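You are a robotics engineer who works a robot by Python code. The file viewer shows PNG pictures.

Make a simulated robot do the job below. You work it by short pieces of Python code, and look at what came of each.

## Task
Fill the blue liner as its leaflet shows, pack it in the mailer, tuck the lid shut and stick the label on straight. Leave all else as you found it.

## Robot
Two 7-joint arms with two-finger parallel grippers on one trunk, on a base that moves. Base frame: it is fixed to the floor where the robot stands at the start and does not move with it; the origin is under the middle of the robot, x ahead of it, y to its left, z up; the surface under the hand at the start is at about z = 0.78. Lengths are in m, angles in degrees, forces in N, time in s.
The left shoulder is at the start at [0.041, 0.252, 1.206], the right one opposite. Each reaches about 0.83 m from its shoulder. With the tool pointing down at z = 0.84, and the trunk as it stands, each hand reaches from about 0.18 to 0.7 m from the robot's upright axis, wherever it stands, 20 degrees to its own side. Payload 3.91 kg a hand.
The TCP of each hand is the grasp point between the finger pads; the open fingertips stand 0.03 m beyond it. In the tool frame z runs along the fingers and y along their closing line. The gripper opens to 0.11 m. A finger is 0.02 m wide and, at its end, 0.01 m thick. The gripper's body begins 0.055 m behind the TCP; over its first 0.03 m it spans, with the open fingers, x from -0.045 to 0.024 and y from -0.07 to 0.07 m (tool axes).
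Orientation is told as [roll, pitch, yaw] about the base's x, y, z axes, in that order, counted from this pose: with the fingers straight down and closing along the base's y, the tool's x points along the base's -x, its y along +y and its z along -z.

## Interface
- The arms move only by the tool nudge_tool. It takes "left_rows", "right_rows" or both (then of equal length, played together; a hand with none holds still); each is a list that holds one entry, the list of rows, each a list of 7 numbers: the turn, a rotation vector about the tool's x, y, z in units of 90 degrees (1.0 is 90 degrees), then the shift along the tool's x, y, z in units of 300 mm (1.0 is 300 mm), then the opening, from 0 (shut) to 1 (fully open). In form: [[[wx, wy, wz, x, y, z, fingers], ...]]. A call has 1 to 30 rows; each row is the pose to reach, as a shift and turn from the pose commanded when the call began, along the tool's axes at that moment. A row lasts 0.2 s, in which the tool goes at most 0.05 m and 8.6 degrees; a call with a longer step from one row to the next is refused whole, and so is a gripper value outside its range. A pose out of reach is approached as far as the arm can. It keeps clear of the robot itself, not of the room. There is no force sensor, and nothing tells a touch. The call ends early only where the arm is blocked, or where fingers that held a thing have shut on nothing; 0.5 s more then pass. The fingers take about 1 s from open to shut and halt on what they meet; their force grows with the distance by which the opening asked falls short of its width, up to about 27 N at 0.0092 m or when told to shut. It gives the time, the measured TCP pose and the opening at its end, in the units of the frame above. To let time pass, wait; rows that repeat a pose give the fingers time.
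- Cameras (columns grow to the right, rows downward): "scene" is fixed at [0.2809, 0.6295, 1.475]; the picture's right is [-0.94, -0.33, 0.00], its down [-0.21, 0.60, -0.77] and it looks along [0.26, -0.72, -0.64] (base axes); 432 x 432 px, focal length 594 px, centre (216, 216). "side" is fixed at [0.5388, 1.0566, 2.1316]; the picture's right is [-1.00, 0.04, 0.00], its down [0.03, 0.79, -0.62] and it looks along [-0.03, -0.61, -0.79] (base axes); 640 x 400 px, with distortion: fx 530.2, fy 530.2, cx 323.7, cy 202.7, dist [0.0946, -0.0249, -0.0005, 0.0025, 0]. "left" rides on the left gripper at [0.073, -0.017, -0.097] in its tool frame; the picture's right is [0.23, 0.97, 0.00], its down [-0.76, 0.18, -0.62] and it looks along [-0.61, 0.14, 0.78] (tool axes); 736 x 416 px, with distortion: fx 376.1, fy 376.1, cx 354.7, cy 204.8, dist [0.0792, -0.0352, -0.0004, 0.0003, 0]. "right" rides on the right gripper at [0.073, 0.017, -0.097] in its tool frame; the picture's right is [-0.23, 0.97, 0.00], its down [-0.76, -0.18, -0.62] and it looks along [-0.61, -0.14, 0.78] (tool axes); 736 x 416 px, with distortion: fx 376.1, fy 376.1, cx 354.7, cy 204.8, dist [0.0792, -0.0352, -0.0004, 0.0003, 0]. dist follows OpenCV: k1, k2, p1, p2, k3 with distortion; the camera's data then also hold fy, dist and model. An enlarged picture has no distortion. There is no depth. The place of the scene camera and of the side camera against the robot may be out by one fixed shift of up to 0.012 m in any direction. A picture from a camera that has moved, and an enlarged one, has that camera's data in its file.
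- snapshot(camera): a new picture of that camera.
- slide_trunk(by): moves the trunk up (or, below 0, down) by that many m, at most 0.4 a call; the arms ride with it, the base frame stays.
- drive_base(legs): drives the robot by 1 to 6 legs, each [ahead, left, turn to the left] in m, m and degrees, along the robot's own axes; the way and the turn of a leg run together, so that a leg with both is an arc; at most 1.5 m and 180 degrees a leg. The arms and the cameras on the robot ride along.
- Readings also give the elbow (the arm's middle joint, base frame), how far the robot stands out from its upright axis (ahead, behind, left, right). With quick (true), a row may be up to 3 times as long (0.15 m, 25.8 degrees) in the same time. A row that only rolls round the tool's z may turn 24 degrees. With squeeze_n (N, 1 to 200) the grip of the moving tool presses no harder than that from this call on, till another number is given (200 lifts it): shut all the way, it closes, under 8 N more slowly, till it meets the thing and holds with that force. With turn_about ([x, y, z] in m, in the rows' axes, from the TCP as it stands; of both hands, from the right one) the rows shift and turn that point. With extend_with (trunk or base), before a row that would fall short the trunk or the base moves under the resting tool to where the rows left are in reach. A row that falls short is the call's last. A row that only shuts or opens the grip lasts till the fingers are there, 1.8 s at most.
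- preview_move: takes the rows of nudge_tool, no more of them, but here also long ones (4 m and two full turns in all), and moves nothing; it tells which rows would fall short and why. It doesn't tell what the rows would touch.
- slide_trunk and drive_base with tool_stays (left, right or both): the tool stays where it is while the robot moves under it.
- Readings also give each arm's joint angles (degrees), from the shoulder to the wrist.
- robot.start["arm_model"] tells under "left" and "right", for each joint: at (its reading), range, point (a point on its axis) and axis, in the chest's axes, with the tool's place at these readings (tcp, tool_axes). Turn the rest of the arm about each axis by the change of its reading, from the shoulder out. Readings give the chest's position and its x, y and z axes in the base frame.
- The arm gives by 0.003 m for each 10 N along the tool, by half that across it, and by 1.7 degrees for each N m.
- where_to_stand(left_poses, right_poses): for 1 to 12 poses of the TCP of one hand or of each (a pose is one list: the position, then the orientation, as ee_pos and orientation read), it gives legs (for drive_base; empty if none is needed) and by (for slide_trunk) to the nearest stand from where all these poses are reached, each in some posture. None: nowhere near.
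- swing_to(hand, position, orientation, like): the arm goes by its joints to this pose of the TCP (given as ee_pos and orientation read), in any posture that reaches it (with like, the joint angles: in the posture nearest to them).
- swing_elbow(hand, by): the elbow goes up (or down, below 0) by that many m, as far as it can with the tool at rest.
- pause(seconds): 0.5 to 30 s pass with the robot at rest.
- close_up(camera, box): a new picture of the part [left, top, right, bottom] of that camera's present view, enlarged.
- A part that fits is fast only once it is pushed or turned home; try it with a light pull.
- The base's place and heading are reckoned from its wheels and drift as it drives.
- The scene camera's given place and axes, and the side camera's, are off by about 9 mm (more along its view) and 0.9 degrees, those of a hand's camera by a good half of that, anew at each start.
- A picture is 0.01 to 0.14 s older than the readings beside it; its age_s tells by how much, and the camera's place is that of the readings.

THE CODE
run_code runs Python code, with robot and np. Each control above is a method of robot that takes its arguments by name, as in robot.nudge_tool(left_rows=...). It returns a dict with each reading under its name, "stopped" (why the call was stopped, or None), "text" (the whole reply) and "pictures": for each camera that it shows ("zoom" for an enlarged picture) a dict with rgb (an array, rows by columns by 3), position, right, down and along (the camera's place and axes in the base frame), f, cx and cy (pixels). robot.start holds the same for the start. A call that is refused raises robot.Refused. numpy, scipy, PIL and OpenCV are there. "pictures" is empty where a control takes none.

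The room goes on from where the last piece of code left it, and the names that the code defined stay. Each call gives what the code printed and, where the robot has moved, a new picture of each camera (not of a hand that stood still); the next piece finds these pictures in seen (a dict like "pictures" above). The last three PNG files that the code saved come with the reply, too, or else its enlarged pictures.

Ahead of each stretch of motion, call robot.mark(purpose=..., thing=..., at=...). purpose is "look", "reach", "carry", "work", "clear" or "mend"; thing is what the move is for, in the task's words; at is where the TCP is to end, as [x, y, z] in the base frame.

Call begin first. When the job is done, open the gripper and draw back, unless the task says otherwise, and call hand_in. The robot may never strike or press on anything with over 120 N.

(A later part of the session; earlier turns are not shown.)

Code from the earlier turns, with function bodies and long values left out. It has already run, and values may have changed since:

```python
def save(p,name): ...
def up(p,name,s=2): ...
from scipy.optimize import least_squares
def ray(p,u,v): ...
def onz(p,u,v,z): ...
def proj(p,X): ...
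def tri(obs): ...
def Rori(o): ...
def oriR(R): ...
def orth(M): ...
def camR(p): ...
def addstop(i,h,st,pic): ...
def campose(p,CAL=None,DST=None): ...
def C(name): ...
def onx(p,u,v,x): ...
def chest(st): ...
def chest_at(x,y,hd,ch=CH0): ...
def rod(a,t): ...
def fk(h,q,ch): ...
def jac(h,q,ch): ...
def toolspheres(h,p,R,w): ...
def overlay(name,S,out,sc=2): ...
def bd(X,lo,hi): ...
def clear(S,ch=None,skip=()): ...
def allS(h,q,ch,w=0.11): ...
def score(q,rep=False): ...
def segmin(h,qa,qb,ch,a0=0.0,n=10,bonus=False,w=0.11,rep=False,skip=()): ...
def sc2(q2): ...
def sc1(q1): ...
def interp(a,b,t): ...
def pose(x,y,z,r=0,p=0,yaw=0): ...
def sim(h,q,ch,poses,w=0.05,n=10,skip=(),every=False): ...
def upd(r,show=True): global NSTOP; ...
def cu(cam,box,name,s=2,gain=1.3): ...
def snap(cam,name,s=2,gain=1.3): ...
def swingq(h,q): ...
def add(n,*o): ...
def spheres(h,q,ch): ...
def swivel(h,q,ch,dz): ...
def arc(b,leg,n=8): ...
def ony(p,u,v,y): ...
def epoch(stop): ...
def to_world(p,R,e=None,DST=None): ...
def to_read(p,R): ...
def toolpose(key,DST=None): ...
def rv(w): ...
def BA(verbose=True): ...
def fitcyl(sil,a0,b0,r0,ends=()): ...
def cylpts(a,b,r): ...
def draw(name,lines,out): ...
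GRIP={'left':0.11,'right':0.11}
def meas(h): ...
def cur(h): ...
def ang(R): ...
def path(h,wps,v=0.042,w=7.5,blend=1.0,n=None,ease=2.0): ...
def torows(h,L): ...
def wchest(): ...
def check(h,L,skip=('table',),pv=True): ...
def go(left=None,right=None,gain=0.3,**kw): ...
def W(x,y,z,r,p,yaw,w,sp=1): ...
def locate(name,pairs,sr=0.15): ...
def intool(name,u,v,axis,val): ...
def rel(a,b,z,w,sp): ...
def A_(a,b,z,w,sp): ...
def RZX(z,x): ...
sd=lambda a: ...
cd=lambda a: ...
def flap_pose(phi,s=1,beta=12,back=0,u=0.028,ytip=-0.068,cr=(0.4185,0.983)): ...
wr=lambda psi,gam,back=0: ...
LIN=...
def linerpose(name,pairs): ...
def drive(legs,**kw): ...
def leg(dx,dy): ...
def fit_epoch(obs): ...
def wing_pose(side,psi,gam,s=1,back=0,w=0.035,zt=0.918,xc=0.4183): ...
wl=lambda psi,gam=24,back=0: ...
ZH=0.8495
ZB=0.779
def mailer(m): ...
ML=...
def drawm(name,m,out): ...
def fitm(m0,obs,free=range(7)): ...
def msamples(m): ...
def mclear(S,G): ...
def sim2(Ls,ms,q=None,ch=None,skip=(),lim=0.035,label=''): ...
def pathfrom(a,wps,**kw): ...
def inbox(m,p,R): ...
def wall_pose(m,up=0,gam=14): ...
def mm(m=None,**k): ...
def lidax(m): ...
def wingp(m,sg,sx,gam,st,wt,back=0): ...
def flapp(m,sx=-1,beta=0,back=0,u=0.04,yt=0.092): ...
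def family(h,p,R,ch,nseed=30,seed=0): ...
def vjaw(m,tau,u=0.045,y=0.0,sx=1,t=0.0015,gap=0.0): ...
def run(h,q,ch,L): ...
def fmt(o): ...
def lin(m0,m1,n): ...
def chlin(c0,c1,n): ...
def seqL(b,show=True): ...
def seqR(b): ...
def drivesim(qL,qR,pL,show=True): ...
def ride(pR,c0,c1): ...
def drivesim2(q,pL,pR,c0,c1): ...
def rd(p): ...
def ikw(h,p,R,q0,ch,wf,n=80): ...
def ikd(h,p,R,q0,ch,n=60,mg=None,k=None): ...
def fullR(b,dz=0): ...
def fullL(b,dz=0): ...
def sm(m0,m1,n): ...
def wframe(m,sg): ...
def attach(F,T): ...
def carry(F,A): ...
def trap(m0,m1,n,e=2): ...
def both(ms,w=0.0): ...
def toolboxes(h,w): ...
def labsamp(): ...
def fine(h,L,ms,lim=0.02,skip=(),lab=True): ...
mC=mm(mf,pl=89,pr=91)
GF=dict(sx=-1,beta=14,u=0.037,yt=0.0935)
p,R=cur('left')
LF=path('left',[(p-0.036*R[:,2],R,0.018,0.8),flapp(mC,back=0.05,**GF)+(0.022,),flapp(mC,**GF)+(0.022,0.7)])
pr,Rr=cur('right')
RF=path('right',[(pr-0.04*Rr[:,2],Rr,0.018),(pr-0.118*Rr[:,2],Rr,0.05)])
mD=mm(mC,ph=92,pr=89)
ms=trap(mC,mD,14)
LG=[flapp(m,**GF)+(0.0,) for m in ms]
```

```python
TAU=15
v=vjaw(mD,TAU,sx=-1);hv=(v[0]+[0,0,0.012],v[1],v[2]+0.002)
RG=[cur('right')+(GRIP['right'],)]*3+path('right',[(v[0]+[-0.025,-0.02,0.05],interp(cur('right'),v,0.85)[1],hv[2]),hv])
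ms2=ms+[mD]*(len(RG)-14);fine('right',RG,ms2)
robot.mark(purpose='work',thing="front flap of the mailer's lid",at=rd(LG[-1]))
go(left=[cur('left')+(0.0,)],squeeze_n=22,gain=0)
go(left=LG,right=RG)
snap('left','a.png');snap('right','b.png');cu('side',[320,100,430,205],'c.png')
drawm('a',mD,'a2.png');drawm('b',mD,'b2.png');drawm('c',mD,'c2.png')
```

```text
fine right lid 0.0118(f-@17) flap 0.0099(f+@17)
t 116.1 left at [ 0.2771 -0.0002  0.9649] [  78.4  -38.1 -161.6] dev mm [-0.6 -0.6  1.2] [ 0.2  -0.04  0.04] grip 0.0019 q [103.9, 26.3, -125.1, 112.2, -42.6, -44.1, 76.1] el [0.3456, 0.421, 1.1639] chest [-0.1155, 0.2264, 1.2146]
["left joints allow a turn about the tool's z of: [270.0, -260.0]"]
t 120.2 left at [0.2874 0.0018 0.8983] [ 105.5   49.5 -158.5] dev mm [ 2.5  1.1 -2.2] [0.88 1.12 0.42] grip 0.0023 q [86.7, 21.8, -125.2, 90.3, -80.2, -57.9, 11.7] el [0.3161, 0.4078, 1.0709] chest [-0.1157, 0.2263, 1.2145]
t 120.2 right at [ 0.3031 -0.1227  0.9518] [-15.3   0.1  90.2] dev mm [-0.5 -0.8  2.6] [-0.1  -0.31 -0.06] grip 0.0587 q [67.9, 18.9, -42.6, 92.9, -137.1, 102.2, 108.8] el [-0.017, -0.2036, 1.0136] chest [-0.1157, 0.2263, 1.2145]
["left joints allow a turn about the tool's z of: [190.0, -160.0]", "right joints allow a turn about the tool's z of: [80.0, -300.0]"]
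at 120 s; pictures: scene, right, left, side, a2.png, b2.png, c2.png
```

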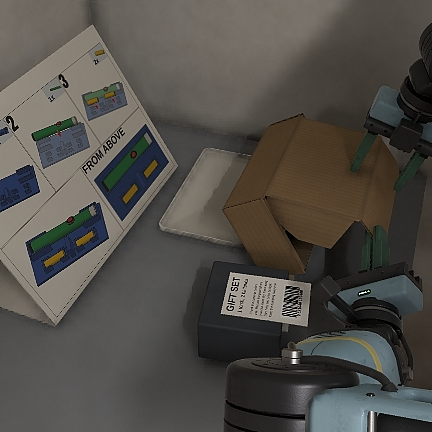

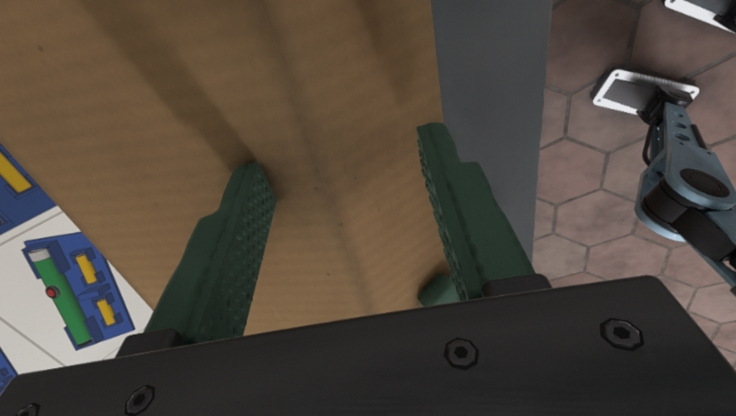

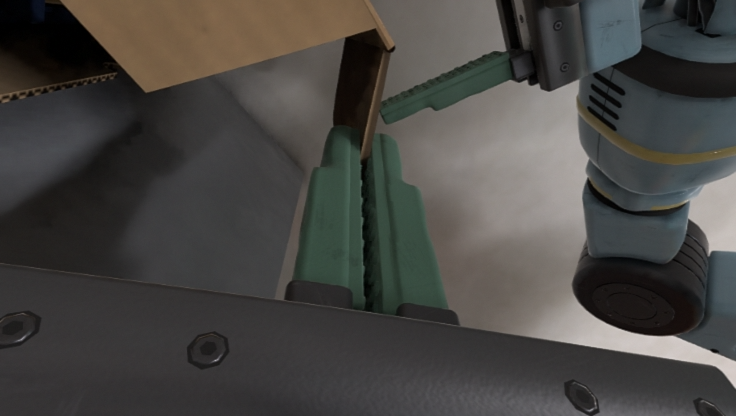

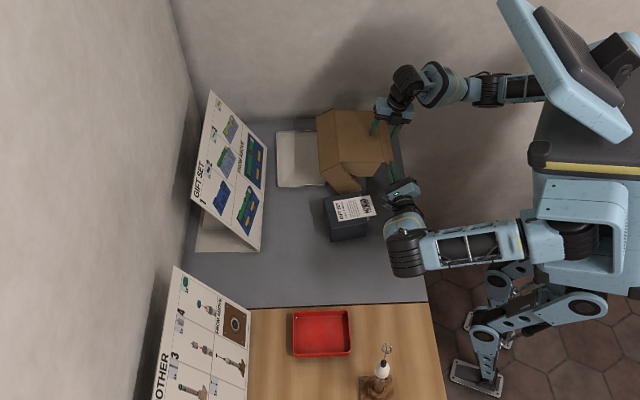

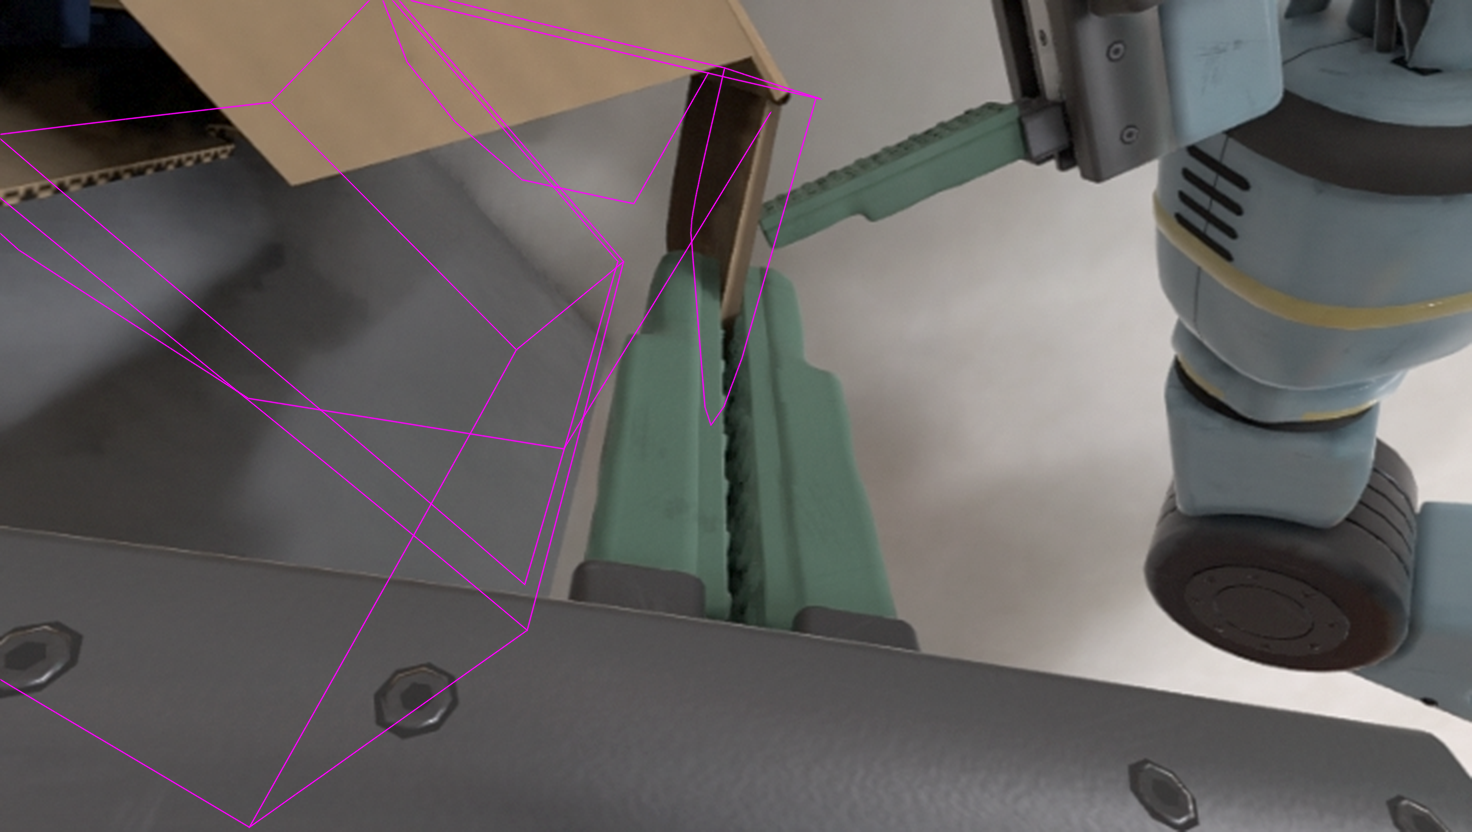

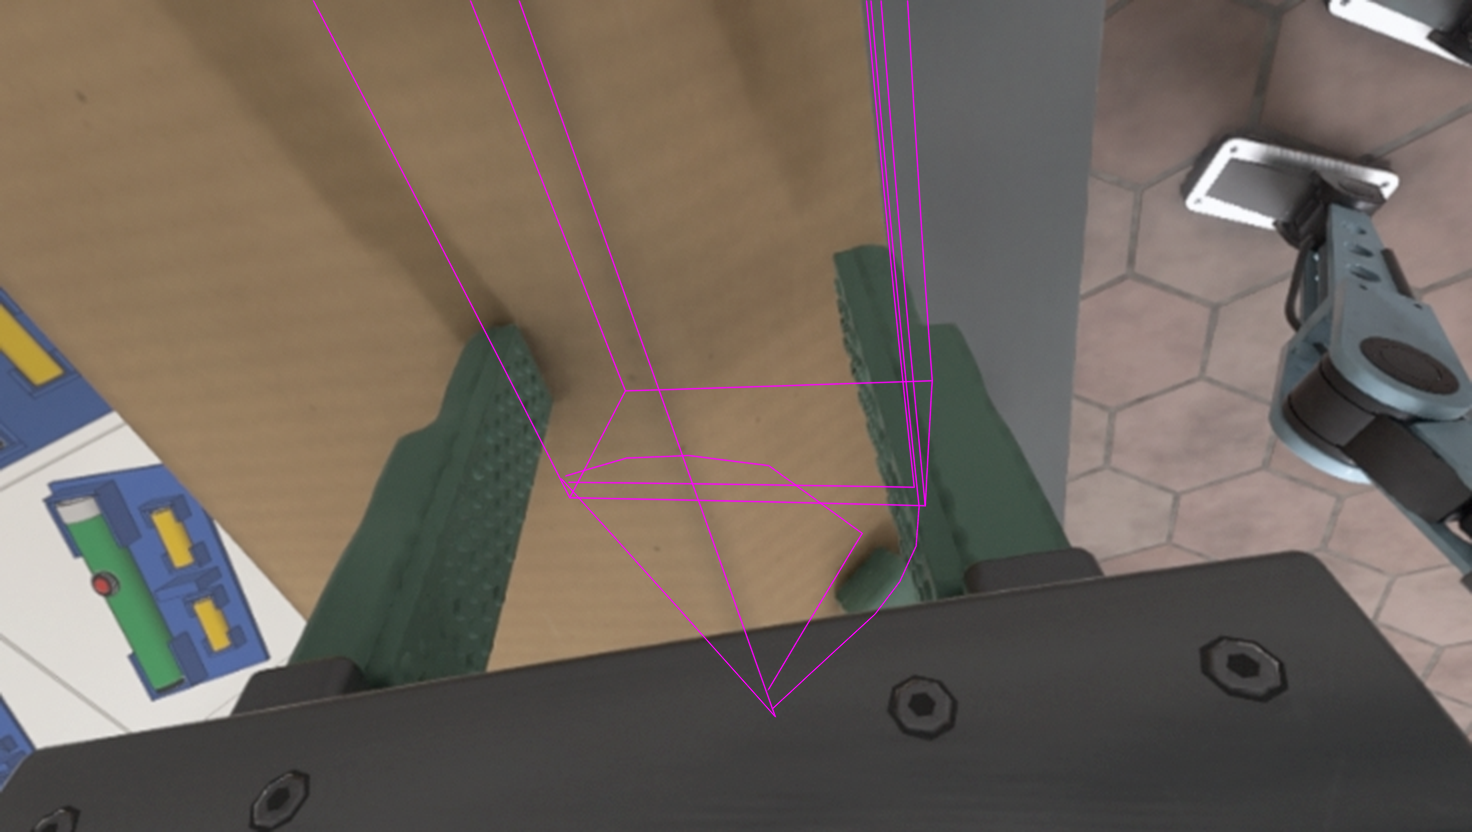

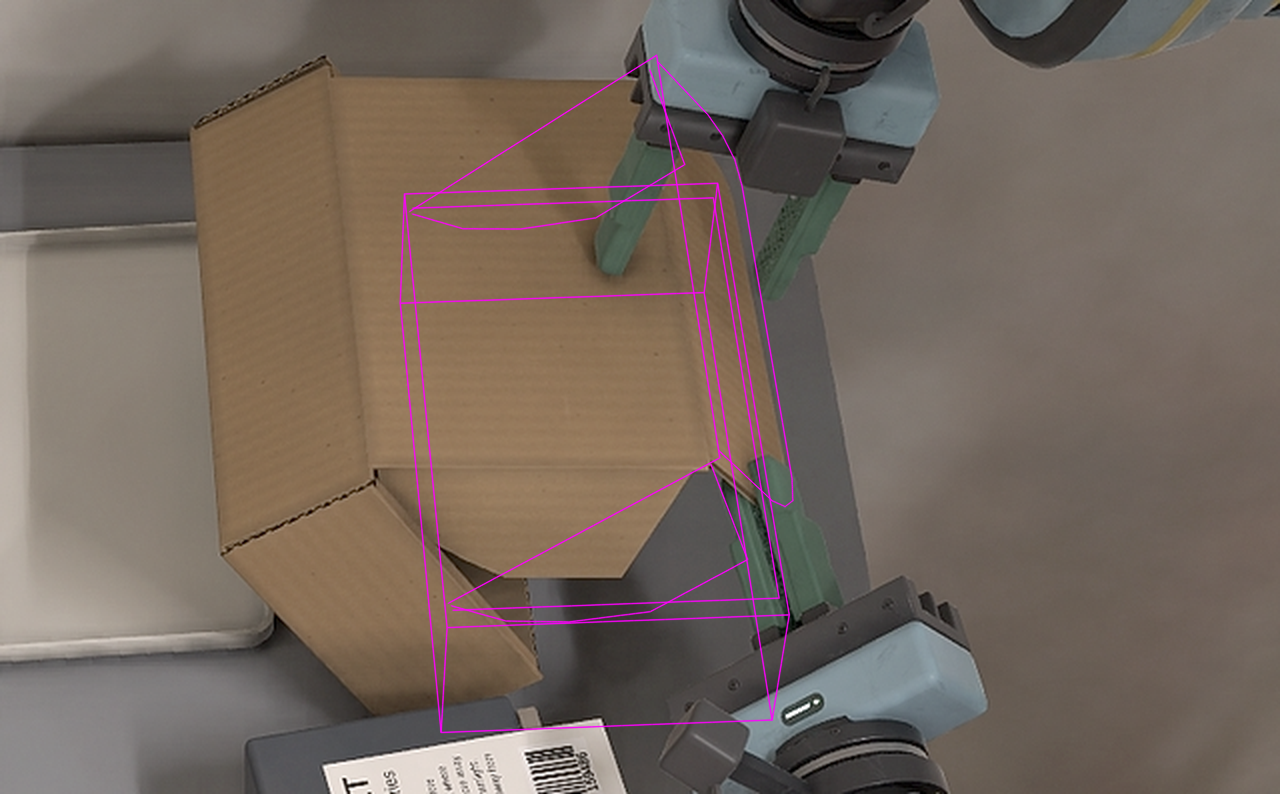

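```python
cu('left',[0,0,200,120],'d.png',gain=2.4)
cu('scene',[200,90,432,322],'e.png',gain=1.8)
cu('scene',[250,190,330,280],'f.png',gain=2.4)
```

```text
at 120 s; pictures: d.png, e.png, f.png
```

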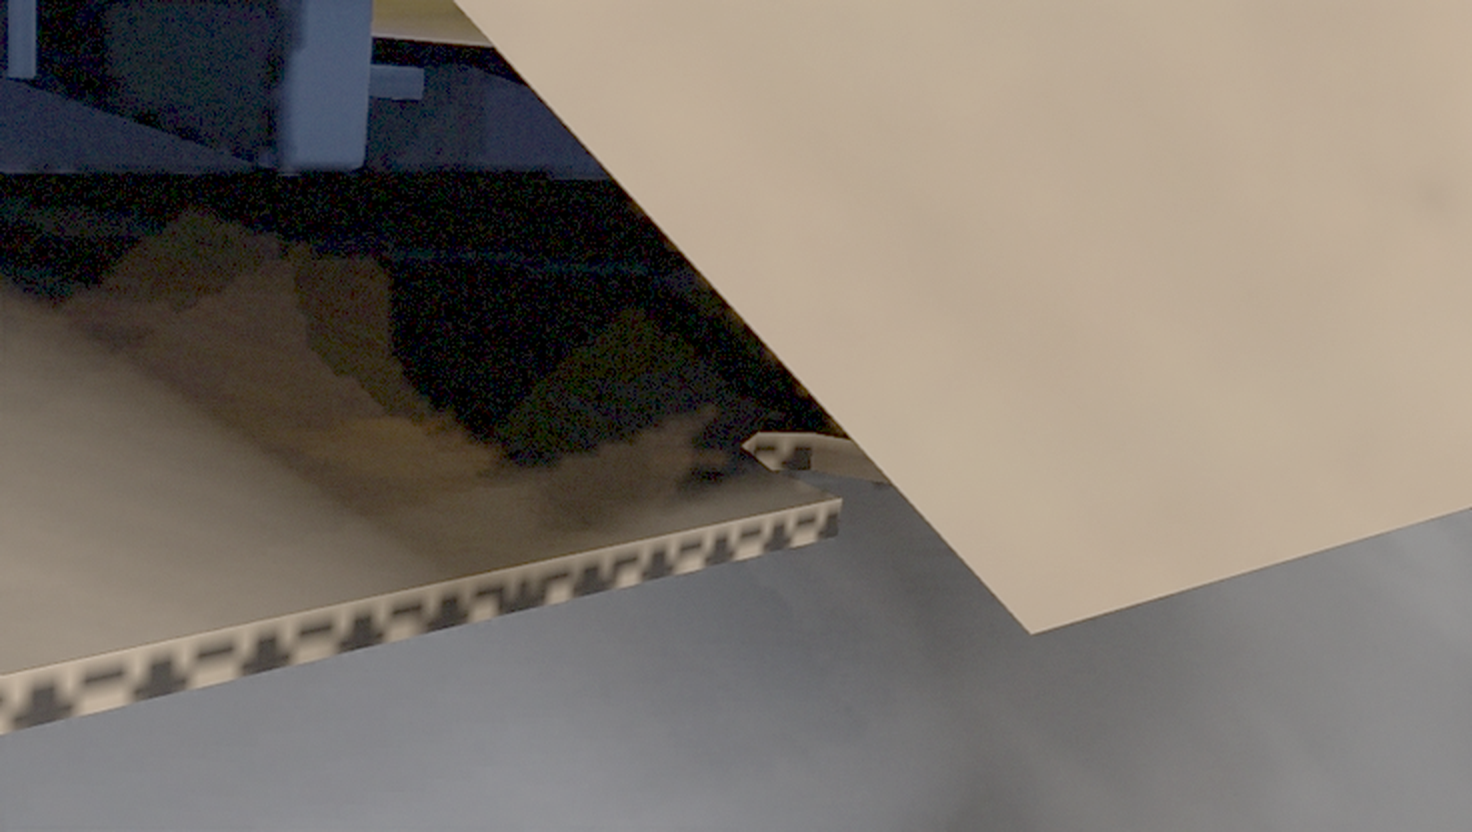

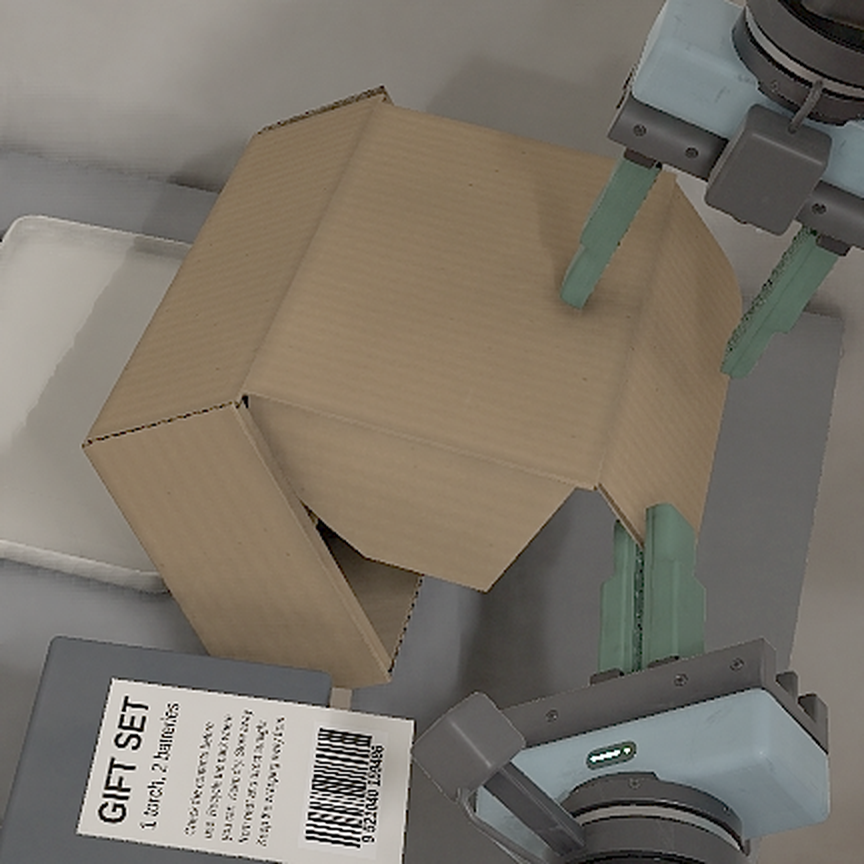

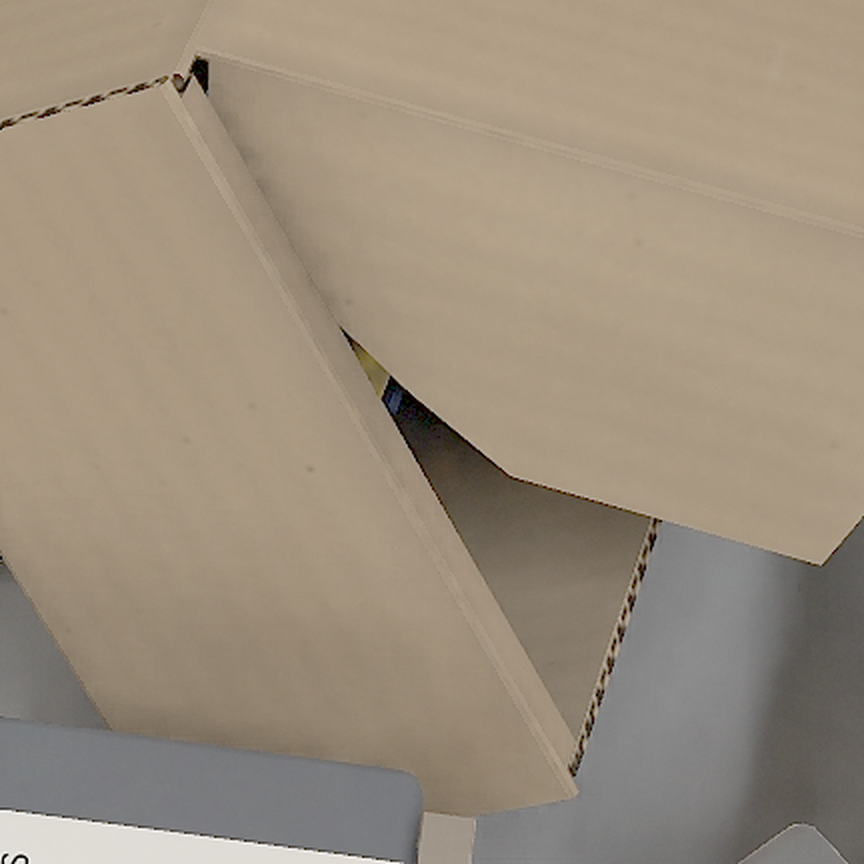

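```python
def mailer6(x):
    # x: hinge middle xyz, rotvec (deg), th, pl, pr, ph
    K=mailer([0,0,0,*x[6:10]]);Q=rv(np.radians(x[3:6]));return {k:x[:3]+Q@(v-[0,0,ZH]) for k,v in K.items()}
def fit6(x0,obs,free):
    x0=np.array(x0,float);cs={n:C(n) for n,_,_,_ in obs}
    def res(y):
        x=x0.copy();x[free]=y;K=mailer6(x);return np.concatenate([proj(cs[n],K[k])[0]-[u,v] for n,k,u,v in obs])
    s=least_squares(res,x0[free],x_scale=np.r_[[.001]*3,[1]*7][free],loss='soft_l1',f_scale=2);x=x0.copy();x[free]=s.x;print(s.fun.round(0),'\n',x);return x
def draw6(name,x,out):
    K=mailer6(x);c=C(name);Ls=[]
    for l in ML:
        pts=np.array([K[k] for k in l.split()])
        for a,b in zip(pts[:-1],pts[1:]):
            S=a+(b-a)*np.linspace(0,1,12)[:,None];d=S-c['position'];ok=(d@c['along'])/np.linalg.norm(d,axis=1)>0.6
            if ok.sum()>1:Ls.append(S[ok])
    draw(name,Ls,out)
obs=[('c','BLb',221,552),('c','BLt',376,483),('c','BRb',191,129),('c','BRt',328,57),('c','FLt',541,679),('c','cL',711,467),('c','wLt',622,577),('c','wLc',500,577),('c','wLr',696,470),
('e','BLb',84,445),('e','BLt',241,404),('e','BRb',258,132),('e','BRt',385,87),('e','FLt',392,682),('e','cL',597,489),('e','wLt',486,591),('e','wLc',366,558),('e','wLr',577,488),('a','wLt',293,185),('a','cL',783,100),('a','wLr',751,58),('c','fR1',710,152),('e','fR1',729,256)]
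X6=fit6([0.445,-0.125,0.93,0,-55,0,50,89,89,50],obs,[0,1,2,3,4,5,6,7,9])
K=mailer6(X6)
for k in('FLb','FRb','FLt','FRt','BLb','BRb','cL','cR','fL1','fL4'):print(k,K[k])
p,R=to_world(*meas('left'));print([ (k,(R.T@(K[k]-p)).round(4)) for k in('cL','cR','fL0','fL1','fL2','fL3','fL4')])
K0=mailer(mD);p0,R0=flapp(mD,**GF);print([ (k,(R0.T@(K0[k]-p0)).round(4)) for k in('cL','cR','fL0','fL1','fL2','fL3','fL4')])
draw6('a',X6,'a2.png');draw6('e',X6,'b2.png');draw6('c',X6,'c2.png')
```

```text
[ -1.   0.  -5.  -1.   2.   0.   2.   3.   2.  -2.   2.   3.   1.  -1.   4.  -2.   0.   1.  -5.  -3. -10.  -3.  -3.   2.   1.   1.  -2.  -2.   0.   1.   1.
  -1.  -1.  -4.   3.  -0.  -6.   5.  13.  -3.  -1.  12.  -6. -13.  -0.  -8.] 
 [  0.4504  -0.1171   0.9384   2.3658 -58.5024  -0.6508  54.1213  86.2049  89.      43.0795]
FLb [0.4365 0.0146 0.7879]
FRb [ 0.439  -0.2368  0.7779]
FLt [0.3772 0.0126 0.8242]
FRt [ 0.3796 -0.2388  0.8142]
BLb [0.51   0.0106 0.9077]
BRb [ 0.5124 -0.2408  0.8977]
cL [ 0.3147 -0.0021  0.9327]
cR [ 0.317  -0.2339  0.9234]
fL1 [ 0.2877 -0.0055  0.903 ]
fL4 [ 0.2732 -0.0317  0.8859]
[('cL', array([0.0417, 0.0002, 0.0142])), ('cR', array([-0.019 , -0.0029,  0.2381])), ('fL0', array([0.0406, 0.0002, 0.0181])), ('fL1', array([0.002 , 0.0028, 0.008 ])), ('fL2', array([-0.0097,  0.0035,  0.0091])), ('fL3', array([-0.0196,  0.0039,  0.0153])), ('fL4', array([-0.026 ,  0.0039,  0.028 ]))]
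[('cL', array([ 0.0413, -0.    ,  0.0171])), ('cR', array([-0.0148, -0.    ,  0.2422])), ('fL0', array([ 0.0404, -0.    ,  0.021 ])), ('fL1', array([ 0.0015, -0.    ,  0.0116])), ('fL2', array([-0.0102,  0.    ,  0.013 ])), ('fL3', array([-0.02  ,  0.    ,  0.0193])), ('fL4', array([-0.0261, -0.    ,  0.0322]))]
at 120 s; pictures: a2.png, b2.png, c2.png
```

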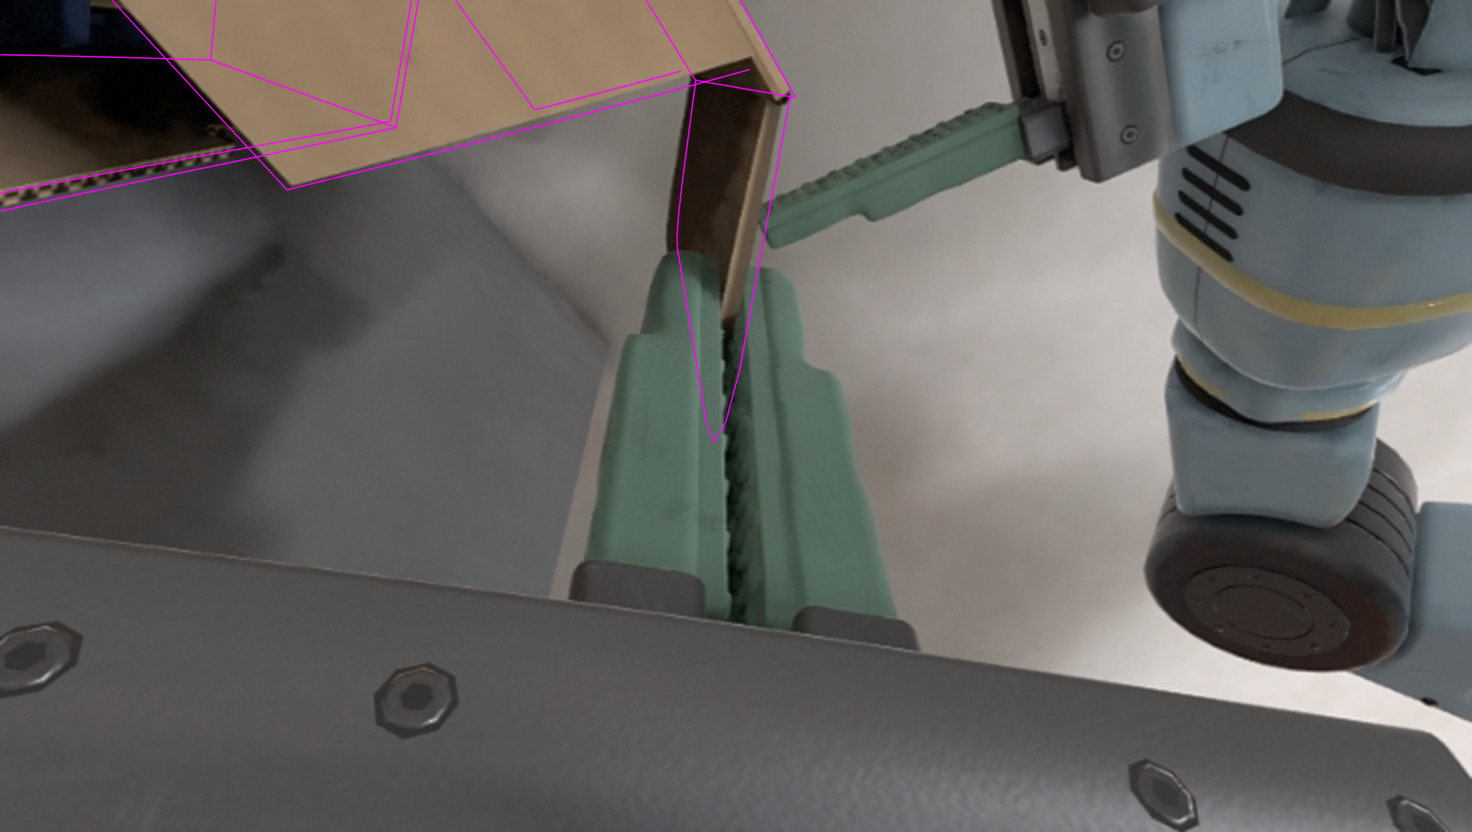

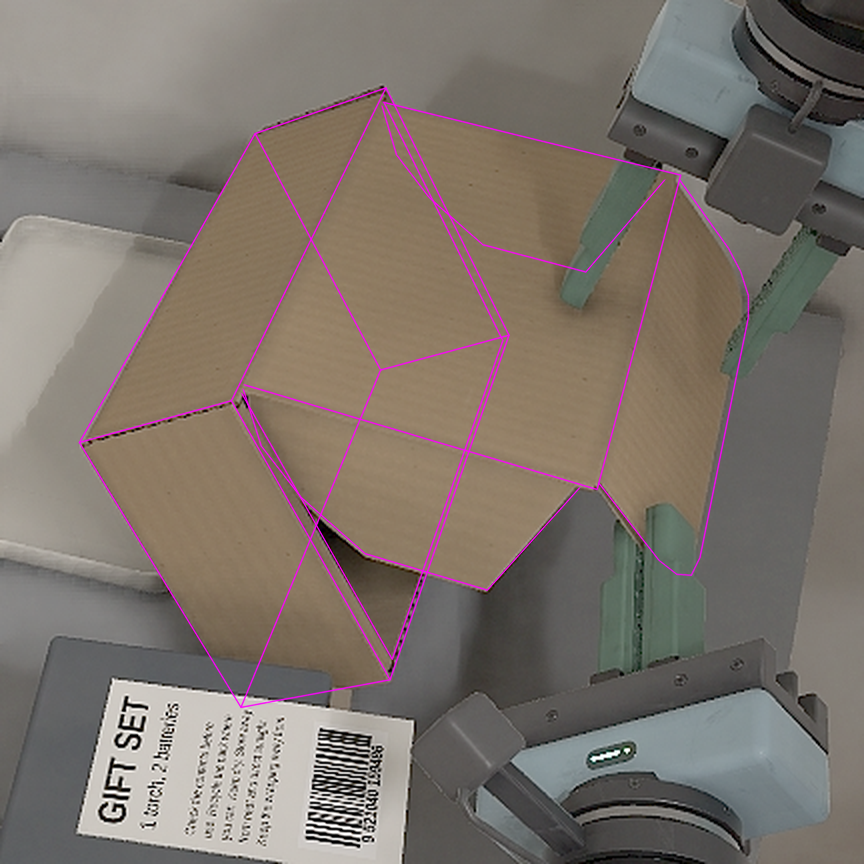

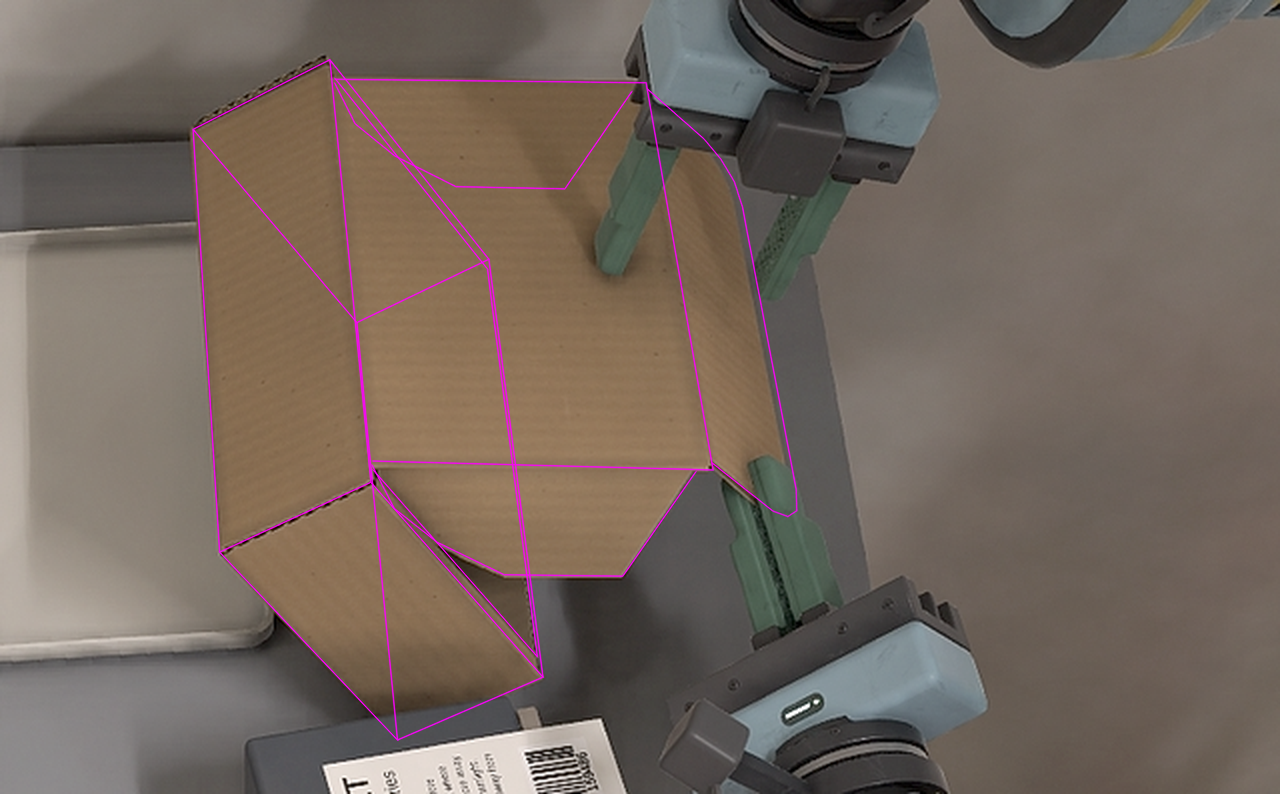

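```python
K0=mailer(mD);C0=(K0['cL']+K0['cR'])/2;T0=flapp(mD,**GF);al0=mD[6]-mD[3]
def tilted(tilt,th,ph,Ex,Ez,roll=-1.2):
    Q=rv([0,-np.radians(tilt),0]);H=np.array([Ex,C0[1],ZB+Ez])+Q@np.array([0.1393,0,ZH-ZB]);lam=th-tilt
    Cn=H+0.135*np.array([-cd(lam),0,sd(lam)]);Qa=rv([0,np.radians(al0-(ph-lam)),0])
    tip=T0[0]+0.02*T0[1][:,2];Qr=rv(np.radians(roll)*T0[1][:,1]*np.sign(T0[1][0,1]));p=tip+Qr@(T0[0]-tip);R=Qr@T0[1]
    return Cn+Qa@(p-C0),Qa@R
print(tilted(58.5,54.1,48,0.438,0,0)[0],T0[0],oriR(tilted(58.5,54.1,48,0.438,0,0)[1]),oriR(T0[1]))
WP=[(53,55.5,47,0.40,0.013),(50,56,46,0.275,0.012),(46,54,36,0.262,0),(35,52,33,0.263,0),(23,50,31,0.264,0),(11,49,29,0.266,0),(0,48,26,0.268,-0.001)]
LM=path('left',[tilted(*w)+(0.0,0.55) for w in WP])
pr,Rr=cur('right');waitR=(np.array([0.215,-0.175,1.045]),Rr,0.1)
RM=path('right',[(pr+[0,0,0.07],Rr,0.07,0.8),waitR+(0.8,)],ease=1)
for w in WP:print(w,tilted(*w)[0],oriR(tilted(*w)[1]).round(1))
mG=mm(mD,x=0.4073,th=48,ph=26);print(flapp(mG,**GF)[0])
far=mm(x=2)
q=sim2({'left':LM,'right':RM},far,lim=0.06);fine('left',LM,far)
print(len(LM),[r[0].round(3) for r in LM[:4]],[r[0].round(3) for r in RM[:4]])
print(robot.preview_move(left_rows=[torows('left',LM[:30])])['text'])
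print(LIN)
```

```text
[0.2885 0.0006 0.8892] [0.2848 0.0006 0.9005] [-131.5241  -48.6729  -65.65  ] [-131.5307  -48.6709  -65.645 ]
(53, 55.5, 47, 0.4, 0.013) [0.2602 0.0005 0.9203] [-142.3  -45.7  -56.9]
(50, 56, 46, 0.275, 0.012) [0.1415 0.0005 0.9286] [-147.5  -43.1  -53.3]
(46, 54, 36, 0.262, 0) [0.1344 0.0005 0.9262] [-159.3  -35.3  -45.8]
(35, 52, 33, 0.263, 0) [0.1642 0.0005 0.9442] [-168.9  -26.5  -40.9]
(23, 50, 31, 0.264, 0) [0.1994 0.0005 0.9569] [-177.1  -17.2  -37.8]
(11, 49, 29, 0.266, 0) [0.2385 0.0005 0.9654] [174.9  -6.8 -36.1]
(0, 48, 26, 0.268, -0.001) [0.2754 0.0005 0.9661] [167.3   3.7 -35.9]
[0.2753 0.0006 0.9664]
 left 24 [  84.   33. -104.  113.  -40.  -38.   39.] el [0.319 0.463 1.081] e0.000 disp 0.039@0 table 0.036@0 label 0.014@0 arms 0.085
 right 7 [  91.   47.  -64.  111. -105.   93.  122.] el [-0.097 -0.316  1.146] e0.000 wall -0.010@23 arms 0.085
  fine left label 0.0155(body@0)
24 [array([0.282, 0.001, 0.903]), array([0.272, 0.001, 0.911]), array([0.255, 0.001, 0.919]), array([0.233, 0.001, 0.922])] [array([ 0.303, -0.122,  0.965]), array([ 0.303, -0.122,  0.994]), array([ 0.296, -0.126,  1.017]), array([ 0.276, -0.139,  1.028])]
every row is in reach
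{'lin_NL': array([-0.0458,  0.0974, -0.0001]), 'lin_NR': array([-0.0455, -0.0976,  0.0001]), 'lin_FL': array([ 0.0455,  0.0975, -0.    ]), 'lin_FR': array([ 0.0457, -0.0975, -0.0001]), 'tpL_far': array([0.0383, 0.0926, 0.0175]), 'tpL_near': array([0.0048, 0.0924, 0.0175]), 'tpR_far': array([ 0.0381, -0.0927,  0.0176]), 'tpR_near': array([ 0.0062, -0.0928,  0.0161]), 'p1_a': array([-0.0354, -0.072 ,  0.0122]), 'p1_b': array([-0.0125, -0.0719,  0.0125]), 'p2L_far': array([-0.0127,  0.0719,  0.0131]), 'p2L_near': array([-0.0361,  0.0717,  0.0131])}
at 120 s; pictures: scene, side
```

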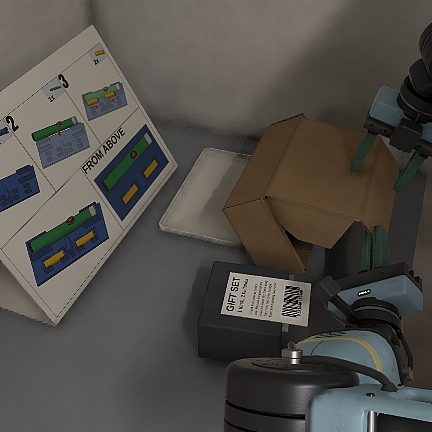

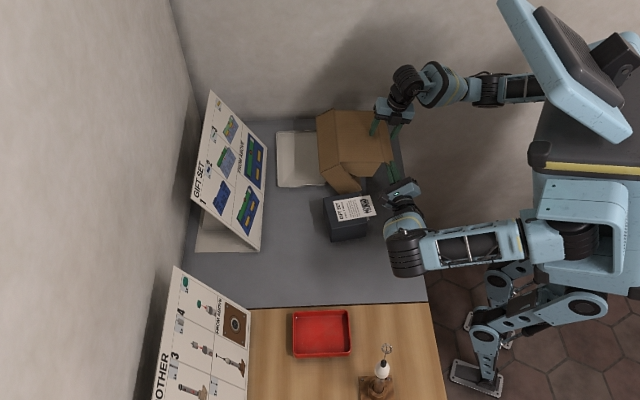

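```python
WP=[(53,55.5,47,0.40,0.018),(50,56,46,0.278,0.014),(45,54,36,0.262,0)]
LM=path('left',[tilted(*w)+(0.0,0.5) for w in WP])
Rw=vjaw(mD,40,sx=-1)[1];waitR=(np.array([0.255,-0.15,1.05]),Rw,0.06)
RM=path('right',[(pr+[-0.005,0,0.065],interp((pr,Rr),(pr,Rw),0.6)[1],0.06,0.8),waitR+(0.8,)],ease=1)
q=sim2({'left':LM,'right':RM},far,lim=0.06)
if clear(allS('right',q['right'],wchest()))['wall']>0.02:
    robot.mark(purpose='mend',thing='mailer',at=rd(flapp(mG,**GF)))
    go(left=LM,right=RM,gain=0)
snap('left','a.png',gain=1.8);snap('right','b.png');cu('side',[330,100,450,205],'c.png')
```

```text
left 13 [  76.   18. -119.  112.  -63.  -65.   -2.] el [0.285 0.394 1.024] e0.000 disp 0.039@0 table 0.037@0 label 0.014@0 arms 0.084
 right 6 [  63.   35.  -34.  120. -134.   91.  115.] el [-0.098 -0.262  1.024] e0.000 wall 0.044@5 arms 0.084
t 123.3 left at [0.1351 0.0004 0.9282] [-156.3   44.3   69.9] dev mm [-1.9 -0.1 -0.2] [-14.47  90.28  93.56] grip 0.0019 q [76.9, 17.7, -119.2, 112.7, -62.2, -65.2, -2.2] el [0.2879, 0.3924, 1.0245] chest [-0.1154, 0.2257, 1.2137]
t 123.3 right at [ 0.2551 -0.1502  1.0491] [-82.9 -80.9 -29.4] dev mm [ 0.1 -0.2 -0.9] [-119.95  -52.46    3.76] grip 0.0593 q [63.8, 35.4, -35.2, 119.5, -133.6, 90.6, 115.7] el [-0.0983, -0.2653, 1.0269] chest [-0.1154, 0.2257, 1.2137]
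["left joints allow a turn about the tool's z of: [190.0, -350.0]", "right joints allow a turn about the tool's z of: [90.0, -310.0]"]
at 123 s; pictures: scene, right, left, side, a.png, b.png, c.png
```

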